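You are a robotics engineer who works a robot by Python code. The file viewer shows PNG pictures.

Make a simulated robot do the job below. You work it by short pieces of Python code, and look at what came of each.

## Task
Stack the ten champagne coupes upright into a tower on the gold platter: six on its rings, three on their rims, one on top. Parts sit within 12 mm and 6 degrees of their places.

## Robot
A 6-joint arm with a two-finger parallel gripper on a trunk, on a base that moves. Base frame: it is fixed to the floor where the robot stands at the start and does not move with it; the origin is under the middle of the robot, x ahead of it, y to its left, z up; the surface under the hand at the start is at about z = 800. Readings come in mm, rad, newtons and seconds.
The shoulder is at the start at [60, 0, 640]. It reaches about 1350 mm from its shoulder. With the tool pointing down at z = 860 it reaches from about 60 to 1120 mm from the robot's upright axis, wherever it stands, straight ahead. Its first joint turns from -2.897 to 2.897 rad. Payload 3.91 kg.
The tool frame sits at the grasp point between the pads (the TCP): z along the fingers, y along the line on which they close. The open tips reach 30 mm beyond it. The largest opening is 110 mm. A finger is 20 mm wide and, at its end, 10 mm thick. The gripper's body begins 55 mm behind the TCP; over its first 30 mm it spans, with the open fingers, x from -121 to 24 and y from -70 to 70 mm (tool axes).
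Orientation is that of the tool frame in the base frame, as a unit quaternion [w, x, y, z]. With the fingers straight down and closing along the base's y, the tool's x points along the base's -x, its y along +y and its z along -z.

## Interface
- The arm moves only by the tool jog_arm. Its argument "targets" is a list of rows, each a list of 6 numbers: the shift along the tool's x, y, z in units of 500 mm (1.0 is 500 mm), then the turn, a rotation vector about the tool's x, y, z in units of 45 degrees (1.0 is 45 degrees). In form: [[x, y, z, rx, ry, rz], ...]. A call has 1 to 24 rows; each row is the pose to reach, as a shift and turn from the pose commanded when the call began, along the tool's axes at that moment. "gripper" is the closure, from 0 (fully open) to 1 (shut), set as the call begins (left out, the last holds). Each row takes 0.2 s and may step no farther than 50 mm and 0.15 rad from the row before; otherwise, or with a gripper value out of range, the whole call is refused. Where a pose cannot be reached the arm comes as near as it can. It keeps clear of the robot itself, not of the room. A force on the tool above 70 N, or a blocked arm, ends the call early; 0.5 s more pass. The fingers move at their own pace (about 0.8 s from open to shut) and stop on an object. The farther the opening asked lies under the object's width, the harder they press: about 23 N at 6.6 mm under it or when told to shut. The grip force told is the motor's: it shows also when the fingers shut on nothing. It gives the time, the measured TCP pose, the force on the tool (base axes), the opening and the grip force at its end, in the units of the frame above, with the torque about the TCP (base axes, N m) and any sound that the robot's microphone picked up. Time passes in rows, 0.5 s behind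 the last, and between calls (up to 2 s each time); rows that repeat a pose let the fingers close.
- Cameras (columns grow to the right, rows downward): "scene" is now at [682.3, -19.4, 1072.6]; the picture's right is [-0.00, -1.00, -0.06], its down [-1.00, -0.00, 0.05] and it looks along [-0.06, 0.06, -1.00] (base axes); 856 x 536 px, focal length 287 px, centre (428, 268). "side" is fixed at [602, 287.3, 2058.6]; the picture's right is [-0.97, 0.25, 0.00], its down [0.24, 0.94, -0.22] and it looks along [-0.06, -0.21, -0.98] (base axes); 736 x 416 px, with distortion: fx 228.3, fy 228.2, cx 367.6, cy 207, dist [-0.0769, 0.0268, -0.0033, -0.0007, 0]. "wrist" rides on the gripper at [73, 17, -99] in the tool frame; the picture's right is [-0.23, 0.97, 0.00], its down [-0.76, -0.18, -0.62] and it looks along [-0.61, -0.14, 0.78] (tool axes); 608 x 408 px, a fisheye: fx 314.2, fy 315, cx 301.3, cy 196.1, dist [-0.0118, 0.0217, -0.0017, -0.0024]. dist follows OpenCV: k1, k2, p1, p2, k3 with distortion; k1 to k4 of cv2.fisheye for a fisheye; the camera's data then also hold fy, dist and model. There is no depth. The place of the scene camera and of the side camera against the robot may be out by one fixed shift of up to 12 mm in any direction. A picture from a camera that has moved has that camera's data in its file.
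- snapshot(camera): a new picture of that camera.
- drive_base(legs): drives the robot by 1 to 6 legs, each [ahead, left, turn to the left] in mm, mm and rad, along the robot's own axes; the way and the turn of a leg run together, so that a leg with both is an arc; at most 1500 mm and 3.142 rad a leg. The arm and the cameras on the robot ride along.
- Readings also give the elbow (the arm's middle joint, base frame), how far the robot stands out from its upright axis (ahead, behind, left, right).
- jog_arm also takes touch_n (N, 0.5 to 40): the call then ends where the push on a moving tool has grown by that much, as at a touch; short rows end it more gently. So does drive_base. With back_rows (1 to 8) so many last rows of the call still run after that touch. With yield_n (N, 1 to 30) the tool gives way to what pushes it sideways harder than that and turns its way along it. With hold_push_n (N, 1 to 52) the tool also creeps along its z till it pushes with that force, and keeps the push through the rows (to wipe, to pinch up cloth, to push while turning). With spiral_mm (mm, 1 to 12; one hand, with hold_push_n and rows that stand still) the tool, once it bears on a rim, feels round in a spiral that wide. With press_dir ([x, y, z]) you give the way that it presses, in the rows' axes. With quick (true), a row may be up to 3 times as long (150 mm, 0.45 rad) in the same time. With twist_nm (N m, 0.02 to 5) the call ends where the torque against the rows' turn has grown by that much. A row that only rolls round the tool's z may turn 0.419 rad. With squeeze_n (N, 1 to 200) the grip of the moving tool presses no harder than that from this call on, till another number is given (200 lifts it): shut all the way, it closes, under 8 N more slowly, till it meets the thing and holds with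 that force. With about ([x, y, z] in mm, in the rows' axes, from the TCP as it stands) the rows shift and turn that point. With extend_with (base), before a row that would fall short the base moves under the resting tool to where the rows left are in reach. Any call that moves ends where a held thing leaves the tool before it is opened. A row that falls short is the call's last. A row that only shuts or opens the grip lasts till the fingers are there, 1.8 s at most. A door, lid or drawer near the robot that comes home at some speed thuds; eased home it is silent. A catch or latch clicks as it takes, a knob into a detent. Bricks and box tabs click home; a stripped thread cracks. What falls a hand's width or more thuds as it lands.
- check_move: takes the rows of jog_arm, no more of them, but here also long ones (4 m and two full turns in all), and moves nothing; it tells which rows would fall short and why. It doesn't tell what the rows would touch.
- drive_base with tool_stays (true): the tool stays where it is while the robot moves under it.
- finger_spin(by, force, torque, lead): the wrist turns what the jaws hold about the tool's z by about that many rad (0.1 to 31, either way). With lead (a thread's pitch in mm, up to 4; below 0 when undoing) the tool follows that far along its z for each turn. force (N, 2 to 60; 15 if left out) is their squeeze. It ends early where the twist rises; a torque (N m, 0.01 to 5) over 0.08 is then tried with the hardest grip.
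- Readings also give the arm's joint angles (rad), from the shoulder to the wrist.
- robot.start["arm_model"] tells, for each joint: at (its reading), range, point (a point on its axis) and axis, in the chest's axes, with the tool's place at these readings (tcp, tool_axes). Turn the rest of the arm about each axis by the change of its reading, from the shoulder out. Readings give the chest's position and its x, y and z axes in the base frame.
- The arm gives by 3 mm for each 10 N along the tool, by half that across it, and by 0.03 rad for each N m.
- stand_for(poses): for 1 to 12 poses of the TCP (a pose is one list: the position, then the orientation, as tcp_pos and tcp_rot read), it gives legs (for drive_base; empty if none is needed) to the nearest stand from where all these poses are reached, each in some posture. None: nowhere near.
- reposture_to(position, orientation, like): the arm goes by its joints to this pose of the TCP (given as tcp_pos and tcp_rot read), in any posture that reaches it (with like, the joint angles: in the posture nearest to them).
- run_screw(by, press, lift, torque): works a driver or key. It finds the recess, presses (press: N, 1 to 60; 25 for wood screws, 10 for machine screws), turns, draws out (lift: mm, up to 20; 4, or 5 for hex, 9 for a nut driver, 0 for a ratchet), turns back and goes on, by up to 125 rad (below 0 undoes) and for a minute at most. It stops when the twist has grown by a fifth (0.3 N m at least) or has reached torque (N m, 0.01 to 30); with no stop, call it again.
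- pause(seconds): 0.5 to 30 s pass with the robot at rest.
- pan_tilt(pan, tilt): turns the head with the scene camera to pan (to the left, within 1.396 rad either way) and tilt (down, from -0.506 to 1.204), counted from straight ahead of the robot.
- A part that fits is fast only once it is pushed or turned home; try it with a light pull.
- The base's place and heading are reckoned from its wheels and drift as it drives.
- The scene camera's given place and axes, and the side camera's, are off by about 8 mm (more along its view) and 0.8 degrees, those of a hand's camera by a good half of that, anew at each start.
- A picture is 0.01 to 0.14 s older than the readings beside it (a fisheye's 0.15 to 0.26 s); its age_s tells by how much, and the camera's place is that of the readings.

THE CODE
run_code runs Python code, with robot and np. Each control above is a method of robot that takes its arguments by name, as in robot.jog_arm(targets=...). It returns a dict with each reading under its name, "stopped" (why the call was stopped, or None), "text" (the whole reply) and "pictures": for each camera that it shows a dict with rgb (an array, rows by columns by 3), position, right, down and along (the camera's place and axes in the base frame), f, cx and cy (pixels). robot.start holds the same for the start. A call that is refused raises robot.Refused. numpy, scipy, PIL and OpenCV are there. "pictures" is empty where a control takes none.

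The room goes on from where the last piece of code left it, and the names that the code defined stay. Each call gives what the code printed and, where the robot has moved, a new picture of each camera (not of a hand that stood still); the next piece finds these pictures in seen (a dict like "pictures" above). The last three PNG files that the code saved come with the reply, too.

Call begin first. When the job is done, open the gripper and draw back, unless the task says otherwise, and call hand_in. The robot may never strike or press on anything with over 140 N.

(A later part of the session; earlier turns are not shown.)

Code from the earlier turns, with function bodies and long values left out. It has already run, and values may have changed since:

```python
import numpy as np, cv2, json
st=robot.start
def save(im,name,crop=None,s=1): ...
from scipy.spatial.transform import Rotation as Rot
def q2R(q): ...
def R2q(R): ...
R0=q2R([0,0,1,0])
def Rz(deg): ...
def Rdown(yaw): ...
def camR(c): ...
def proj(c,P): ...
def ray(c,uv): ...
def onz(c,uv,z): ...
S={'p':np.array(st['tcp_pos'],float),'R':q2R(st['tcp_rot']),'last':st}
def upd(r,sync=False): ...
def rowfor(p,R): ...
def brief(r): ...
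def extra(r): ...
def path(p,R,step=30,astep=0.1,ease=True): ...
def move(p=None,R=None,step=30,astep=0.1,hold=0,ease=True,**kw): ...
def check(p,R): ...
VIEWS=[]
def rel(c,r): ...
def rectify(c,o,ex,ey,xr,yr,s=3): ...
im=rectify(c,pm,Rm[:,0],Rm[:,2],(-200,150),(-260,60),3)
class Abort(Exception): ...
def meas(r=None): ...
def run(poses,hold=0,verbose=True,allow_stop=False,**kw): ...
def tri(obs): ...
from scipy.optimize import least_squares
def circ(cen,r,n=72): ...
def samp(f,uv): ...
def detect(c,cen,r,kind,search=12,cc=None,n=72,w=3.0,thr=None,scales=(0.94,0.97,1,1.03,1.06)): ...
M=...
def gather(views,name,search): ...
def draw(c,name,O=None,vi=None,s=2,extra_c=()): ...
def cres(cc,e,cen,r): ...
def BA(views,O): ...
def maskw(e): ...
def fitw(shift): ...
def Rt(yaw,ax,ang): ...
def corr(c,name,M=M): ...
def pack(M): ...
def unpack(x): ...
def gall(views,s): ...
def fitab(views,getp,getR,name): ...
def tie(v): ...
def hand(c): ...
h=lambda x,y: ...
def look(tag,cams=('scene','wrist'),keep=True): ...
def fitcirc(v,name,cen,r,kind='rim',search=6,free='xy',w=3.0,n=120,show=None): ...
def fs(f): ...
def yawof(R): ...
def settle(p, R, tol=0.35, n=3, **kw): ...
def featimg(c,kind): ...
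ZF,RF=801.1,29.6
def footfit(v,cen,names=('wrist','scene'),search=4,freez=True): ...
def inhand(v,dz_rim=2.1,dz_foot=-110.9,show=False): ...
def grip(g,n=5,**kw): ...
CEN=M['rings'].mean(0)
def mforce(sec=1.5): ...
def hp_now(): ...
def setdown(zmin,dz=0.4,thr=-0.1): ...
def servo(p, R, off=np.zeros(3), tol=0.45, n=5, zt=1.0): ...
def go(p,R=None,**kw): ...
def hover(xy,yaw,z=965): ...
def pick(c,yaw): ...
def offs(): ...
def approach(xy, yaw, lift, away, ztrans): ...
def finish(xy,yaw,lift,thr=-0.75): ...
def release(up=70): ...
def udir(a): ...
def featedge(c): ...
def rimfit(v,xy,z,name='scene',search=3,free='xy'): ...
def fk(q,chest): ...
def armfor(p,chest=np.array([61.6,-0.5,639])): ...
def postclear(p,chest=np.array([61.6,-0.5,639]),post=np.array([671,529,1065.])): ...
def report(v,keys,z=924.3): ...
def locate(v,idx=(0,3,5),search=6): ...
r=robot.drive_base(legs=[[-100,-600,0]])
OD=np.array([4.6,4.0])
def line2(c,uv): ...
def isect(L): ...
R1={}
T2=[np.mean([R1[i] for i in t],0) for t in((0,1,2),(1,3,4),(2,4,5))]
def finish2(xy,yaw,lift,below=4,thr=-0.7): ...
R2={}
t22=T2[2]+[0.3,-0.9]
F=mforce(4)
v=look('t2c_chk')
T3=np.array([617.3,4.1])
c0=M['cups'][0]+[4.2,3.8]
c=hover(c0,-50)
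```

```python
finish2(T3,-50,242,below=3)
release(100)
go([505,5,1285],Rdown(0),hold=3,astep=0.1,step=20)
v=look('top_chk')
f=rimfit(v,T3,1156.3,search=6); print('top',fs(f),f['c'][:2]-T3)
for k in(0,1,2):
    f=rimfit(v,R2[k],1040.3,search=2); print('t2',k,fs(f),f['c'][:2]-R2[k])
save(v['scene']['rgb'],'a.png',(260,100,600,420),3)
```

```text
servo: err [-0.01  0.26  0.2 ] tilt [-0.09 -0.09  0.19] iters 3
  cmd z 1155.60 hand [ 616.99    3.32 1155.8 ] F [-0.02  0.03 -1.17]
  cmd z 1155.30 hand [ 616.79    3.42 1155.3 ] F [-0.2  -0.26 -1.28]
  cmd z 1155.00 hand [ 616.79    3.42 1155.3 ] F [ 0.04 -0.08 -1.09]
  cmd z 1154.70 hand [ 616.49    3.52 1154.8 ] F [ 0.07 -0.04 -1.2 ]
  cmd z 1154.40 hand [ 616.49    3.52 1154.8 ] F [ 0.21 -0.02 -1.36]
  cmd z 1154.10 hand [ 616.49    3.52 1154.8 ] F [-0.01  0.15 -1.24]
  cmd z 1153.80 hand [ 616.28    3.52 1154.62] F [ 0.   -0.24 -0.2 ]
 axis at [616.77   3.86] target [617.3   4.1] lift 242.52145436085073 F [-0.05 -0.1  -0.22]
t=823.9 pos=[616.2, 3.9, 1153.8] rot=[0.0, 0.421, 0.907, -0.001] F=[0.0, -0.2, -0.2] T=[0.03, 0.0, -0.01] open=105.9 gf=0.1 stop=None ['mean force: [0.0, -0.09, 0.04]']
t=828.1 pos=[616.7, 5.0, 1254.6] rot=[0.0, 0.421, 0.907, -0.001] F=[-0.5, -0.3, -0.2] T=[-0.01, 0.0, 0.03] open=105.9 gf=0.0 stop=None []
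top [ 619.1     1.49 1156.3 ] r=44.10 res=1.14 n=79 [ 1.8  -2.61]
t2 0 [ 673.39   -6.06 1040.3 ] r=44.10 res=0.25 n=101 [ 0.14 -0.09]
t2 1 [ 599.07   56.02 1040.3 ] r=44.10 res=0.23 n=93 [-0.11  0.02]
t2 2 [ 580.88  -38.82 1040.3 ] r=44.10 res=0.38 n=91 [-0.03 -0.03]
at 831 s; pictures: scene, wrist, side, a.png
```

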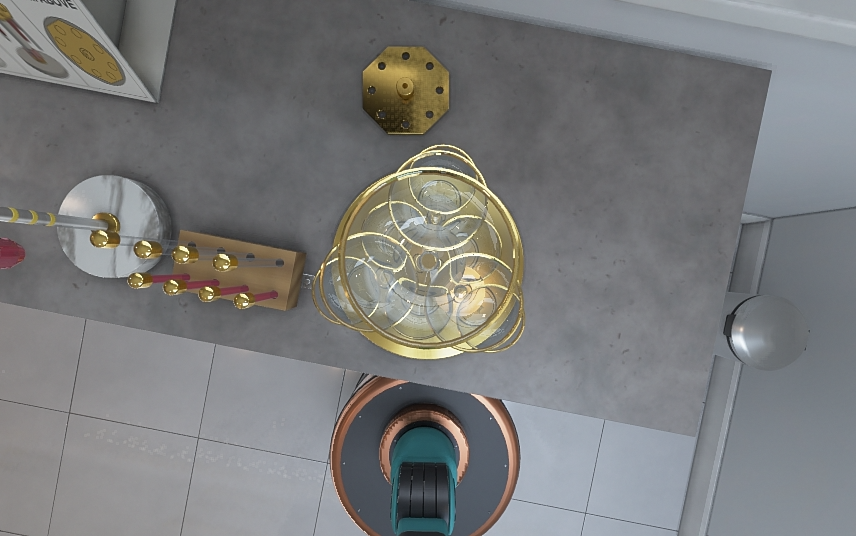

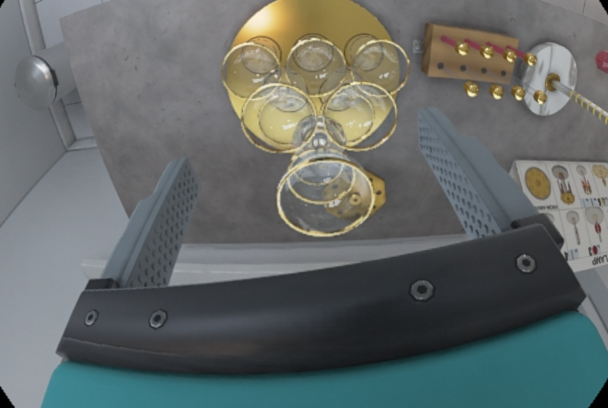

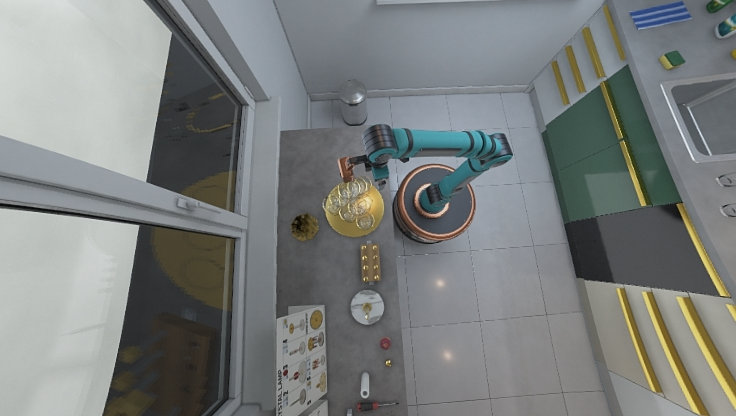

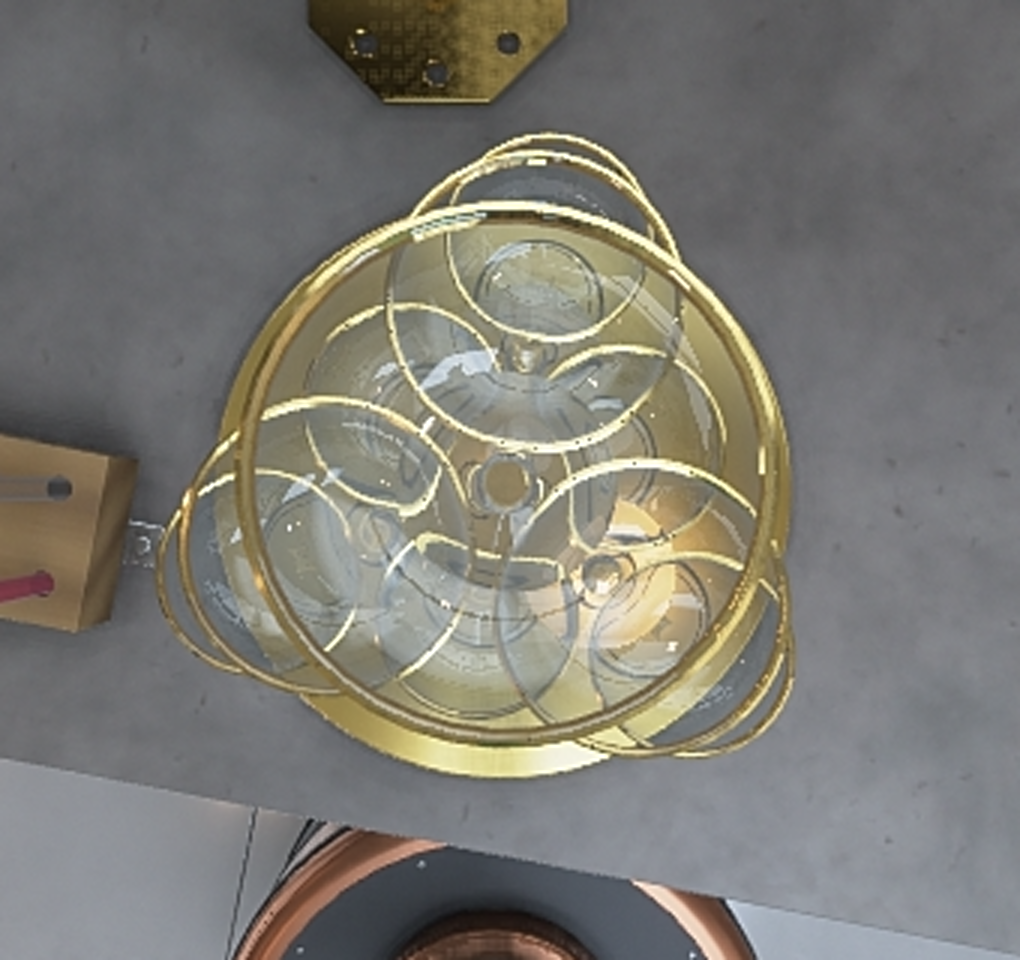

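```python
go([520,-330,1270],Rdown(0),step=25,gripper=0.0)
go([500,-340,1130],Rt(0,'x',65),astep=0.1,hold=3)
r=robot.pause(seconds=15); upd(r); print(extra(r))
vs=look('sideview')
cs=[([*R1[i],924.2],44.1) for i in range(6)]+[([*R2[k],1040.3],44.1) for k in range(3)]+[([*T3,1156.5],44.1)]
im=draw(vs['scene'],'scene',extra_c=cs)
save(np.ascontiguousarray(np.rot90(im[:,300:1400],-1)),'a.png')
```

```text
[500, -340, 1130] would fall short: row 1 (row 1: joint 5 at its end (1 is at the shoulder); short by 116.0 mm and 0.942 rad; no clear posture reaches the last pose from here; it does with the base -212.0 mm ahead and -212.0 to the left; it does with the tool turned by [0.0, -0.227, -0.471] rad about the base axes; with extend_with the robot looks for a place from which the rows are in reach)
Traceback (most recent call last):
  File "code55", line 2, in <module>
    go([500,-340,1130],Rt(0,'x',65),astep=0.1,hold=3)
    ~~^^^^^^^^^^^^^^^^^^^^^^^^^^^^^^^^^^^^^^^^^^^^^^^
  File "code24", line 7, in go
    if 'every row' not in t: print(p,t); raise Abort()
                                         ^^^^^^^^^^^^^
Abort
at 836 s; pictures: scene, wrist, side
```

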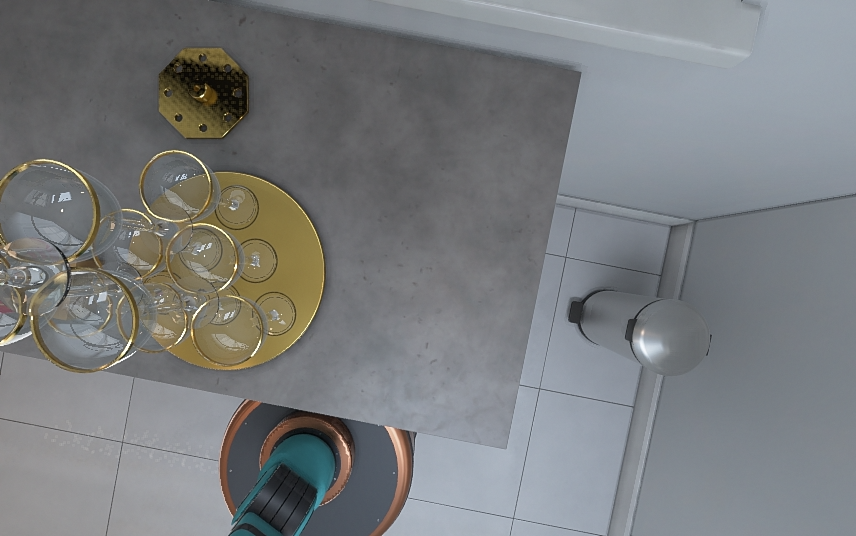

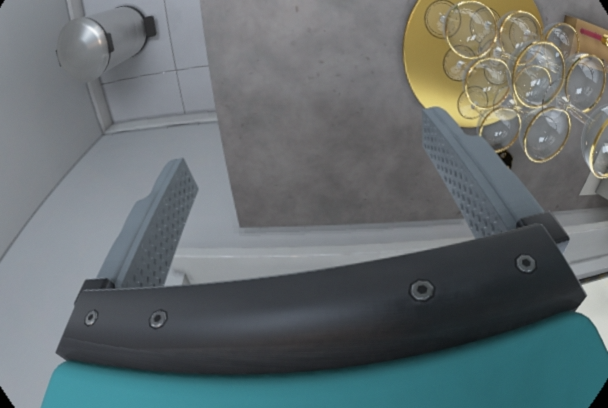

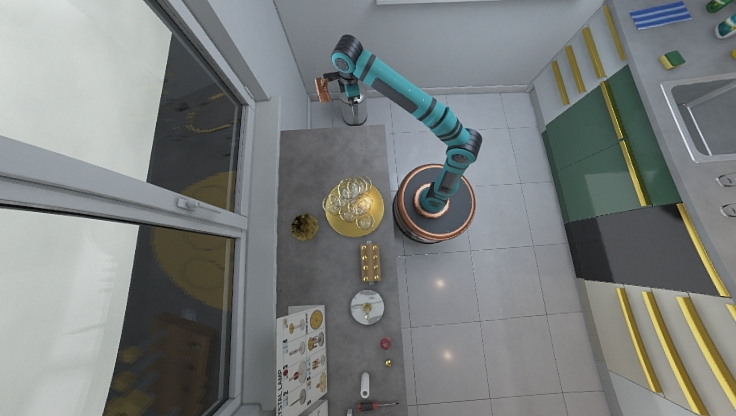

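```python
Rs=Rz(50)@Rot.from_euler('y',-60,degrees=True).as_matrix()@R0
go([380,-340,1220],Rdown(50),step=25,astep=0.12)
print(check([390,-310,1080],Rs))
go([390,-310,1080],Rs,astep=0.1,hold=3)
r=robot.pause(seconds=15); upd(r); print(extra(r))
vs=look('sideview')
cs=[([*R1[i],924.2],44.1) for i in range(6)]+[([*R2[k],1040.3],44.1) for k in range(3)]+[([*T3,1156.5],44.1)]
im=draw(vs['scene'],'scene',extra_c=cs,s=3)
save(im,'a.png',(800,200,1800,1400))
```

```text
every row is in reach
['mean force: [-0.01, -0.01, -0.04]']
at 857 s; pictures: scene, wrist, side, a.png
```

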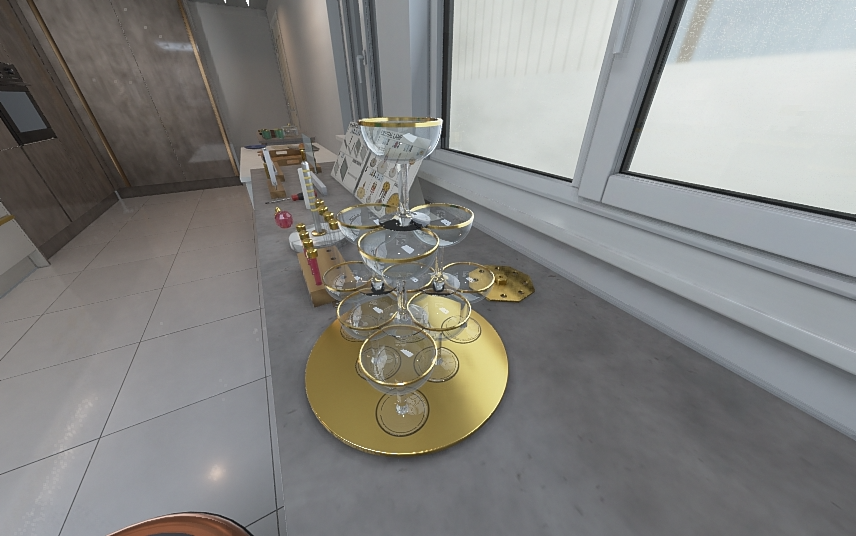

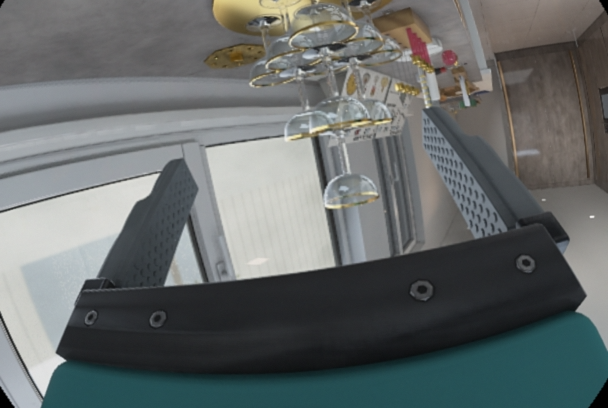

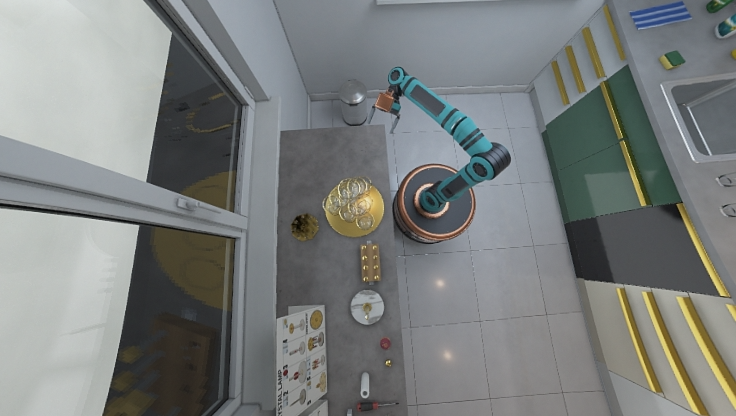

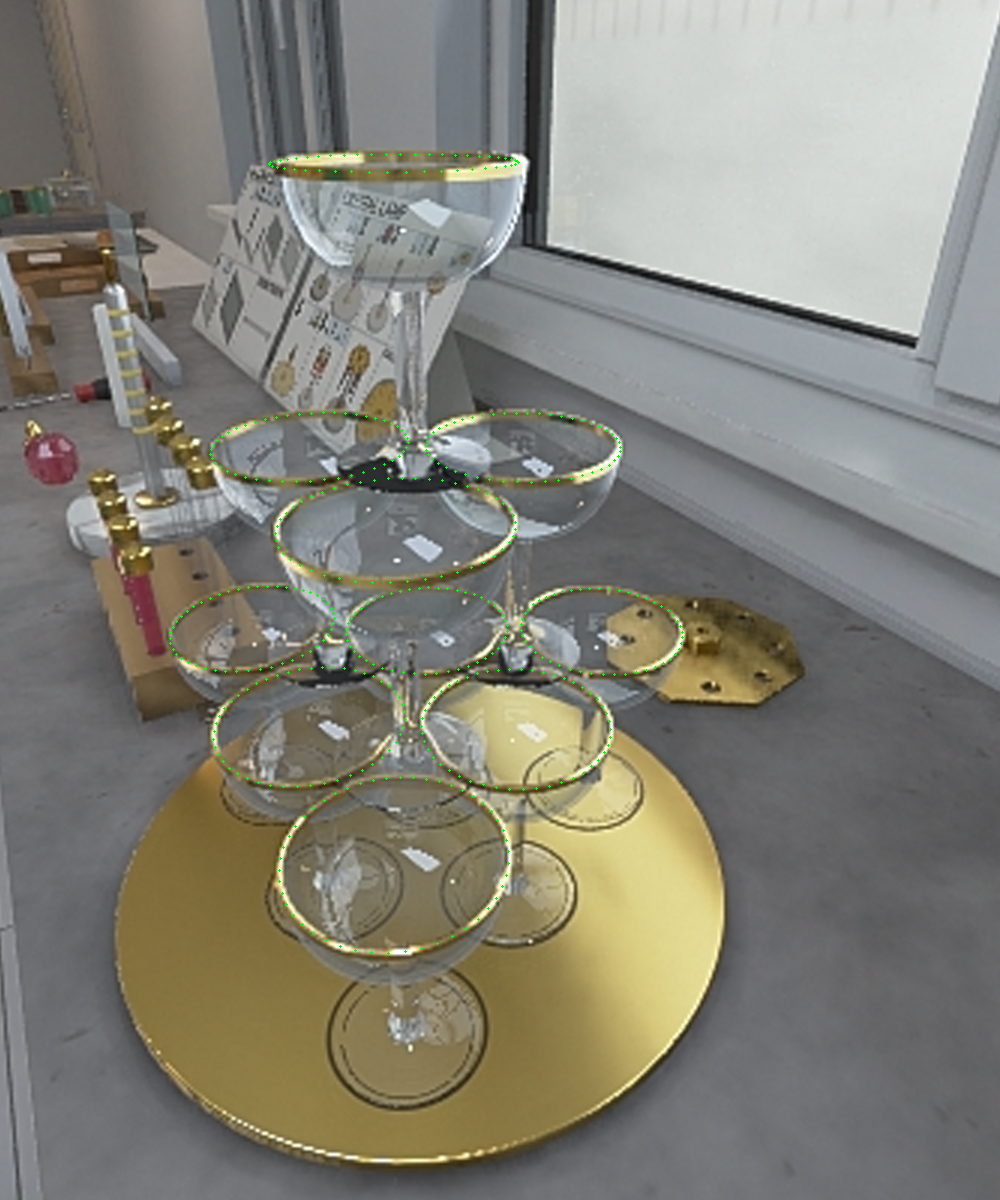

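```python
nom1=M['rings']+OD
nom2=[nom1[list(t)].mean(0) for t in((0,1,2),(1,3,4),(2,4,5))]
vt=[x for x in VIEWS if x['tag']=='top_chk'][0]
def fit3(xy,z,views):
    obs=[]
    for vv in views:
        featedge(vv['scene']); cc=corr(vv['scene'],'scene'); e=detect(vv['scene'],[*xy,z],44.1,'edge',1,cc,n=120,w=2.5,scales=(1,))
        if e is not None: obs.append((cc,e))
    a=np.linspace(0,2*np.pi,720)
    def f(x):
        P=np.c_[44.1*np.cos(a),44.1*np.sin(a),0*a]@Rot.from_rotvec(np.radians([x[3],x[4],0])).as_matrix().T+x[:3]
        return np.concatenate([np.sqrt(((e[:,None]-proj(cc,P)[None])**2).sum(2).min(1)+0.05) for cc,e in obs])
    return least_squares(f,[*xy,z,0.1,0.1],loss='soft_l1',diff_step=None,x_scale=1).x
for nm,xy,z,n in [('b%d'%i,R1[i],924.2,nom1[i]) for i in range(6)]+[('m%d'%k,R2[k],1040.3,nom2[k]) for k in range(3)]+[('top',np.array([619,2.]),1156.3,nom1.mean(0))]:
    x=fit3(xy,z,[vs,vt]); print(nm,'off %.1f mm'%np.linalg.norm(x[:2]-n),'z %.1f'%x[2],'tilt %.1f deg'%np.hypot(x[3],x[4]))
e=robot.snapshot(camera='side')['pictures']['side']['rgb']
save(np.hstack([st['pictures']['side']['rgb'][70:416,260:430],e[70:416,260:430]]),'a.png',None,3)
print(brief(S['last']))
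```

```text
b0 off 4.5 mm z 924.2 tilt 1.1 deg
b1 off 1.0 mm z 926.0 tilt 6.0 deg
b2 off 2.3 mm z 924.5 tilt 1.7 deg
b3 off 4.6 mm z 923.2 tilt 0.2 deg
b4 off 3.4 mm z 924.7 tilt 2.1 deg
b5 off 2.6 mm z 924.9 tilt 0.7 deg
m0 off 4.2 mm z 1040.2 tilt 0.1 deg
m1 off 0.6 mm z 1040.4 tilt 1.8 deg
m2 off 2.9 mm z 1040.4 tilt 1.2 deg
top off 4.6 mm z 1155.9 tilt 0.2 deg
t=856.8 pos=[390.1, -309.7, 1079.5] rot=[0.452, -0.365, 0.785, 0.213] F=[1.1, -0.1, -0.7] T=[0.03, 0.0, 0.0] open=110.0 gf=0.1 stop=None
at 857 s; pictures: a.png
```

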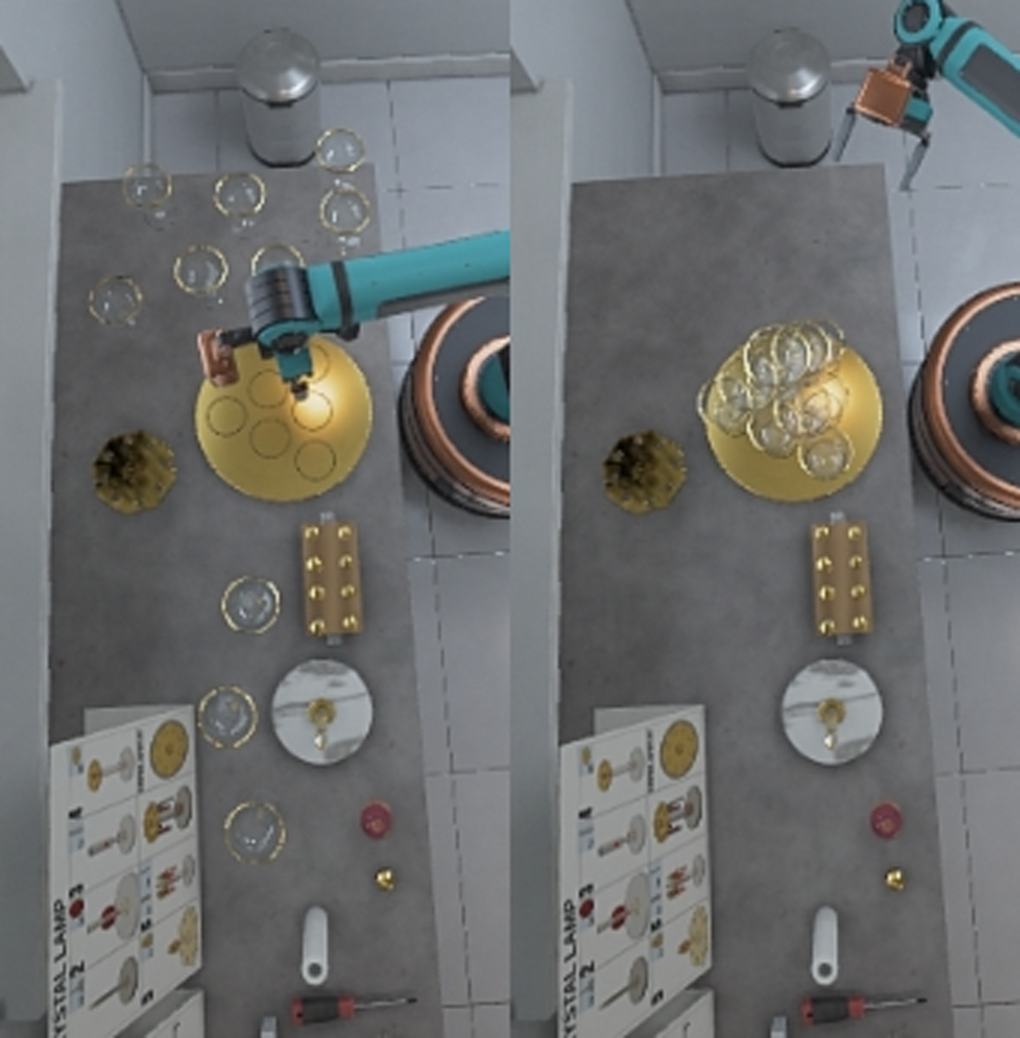

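```python
go([380,-340,1230],Rdown(50),step=25,astep=0.1)
go([430,-200,1270],Rdown(50),step=25)
go([450,150,1270],Rdown(50),step=25)
go([620,170,1260],Rdown(50),step=25,hold=3)
va=look('b1a')
go([560,260,1220],Rdown(10),step=25,hold=3)
vb=look('b1b')
for nm,xy,z,n in [('b1',R1[1],924.2,nom1[1])]:
    x=fit3(xy,z,[va,vb]); print(nm,x,'off %.1f mm'%np.linalg.norm(x[:2]-n),'tilt %.1f deg'%np.hypot(x[3],x[4]))
print('foot',fs(footfit(vb,[*R1[1],811.1],names=('scene',),search=1)))
save(draw(vb['scene'],'scene',extra_c=[([*R1[1],924.2],44.1),([*R1[1],811.1],RF)],s=3),'a.png',(1400,450,2568,1250))
go([400,200,1260],Rdown(0),step=25,hold=3)
```

```text
b1 [652.6   45.98 922.56  -0.39   1.55] off 1.2 mm tilt 1.6 deg
foot [652.62  47.04 811.1 ] r=29.60 res=0.24 n=60
at 876 s; pictures: scene, wrist, side, a.png
```

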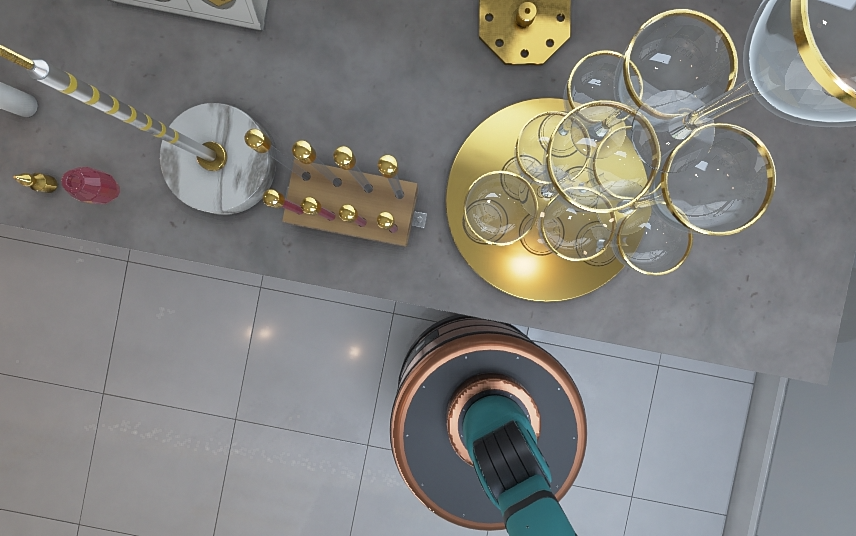

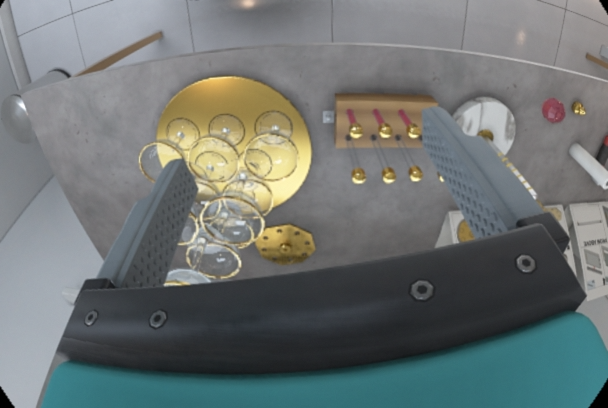

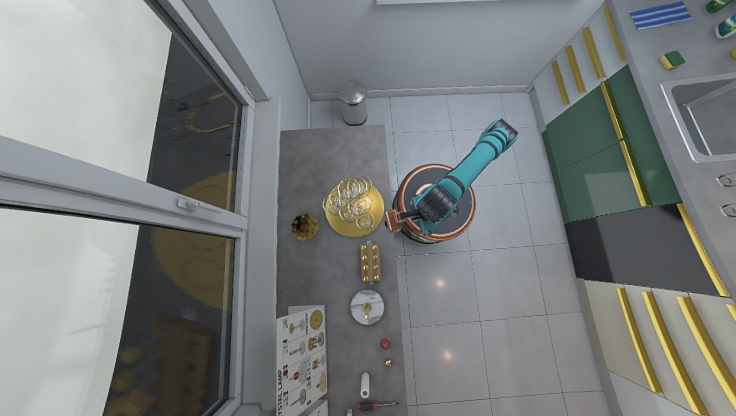

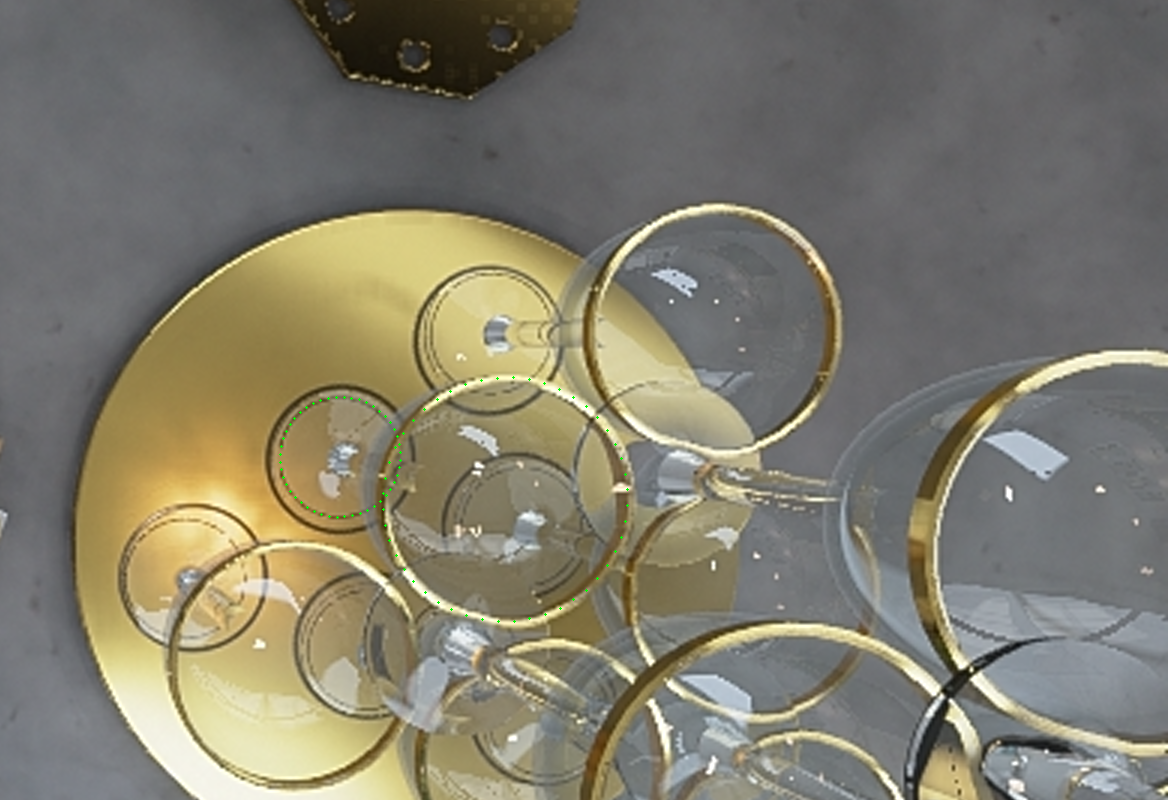

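Request:
hand_in()

```text
Handed in.
```

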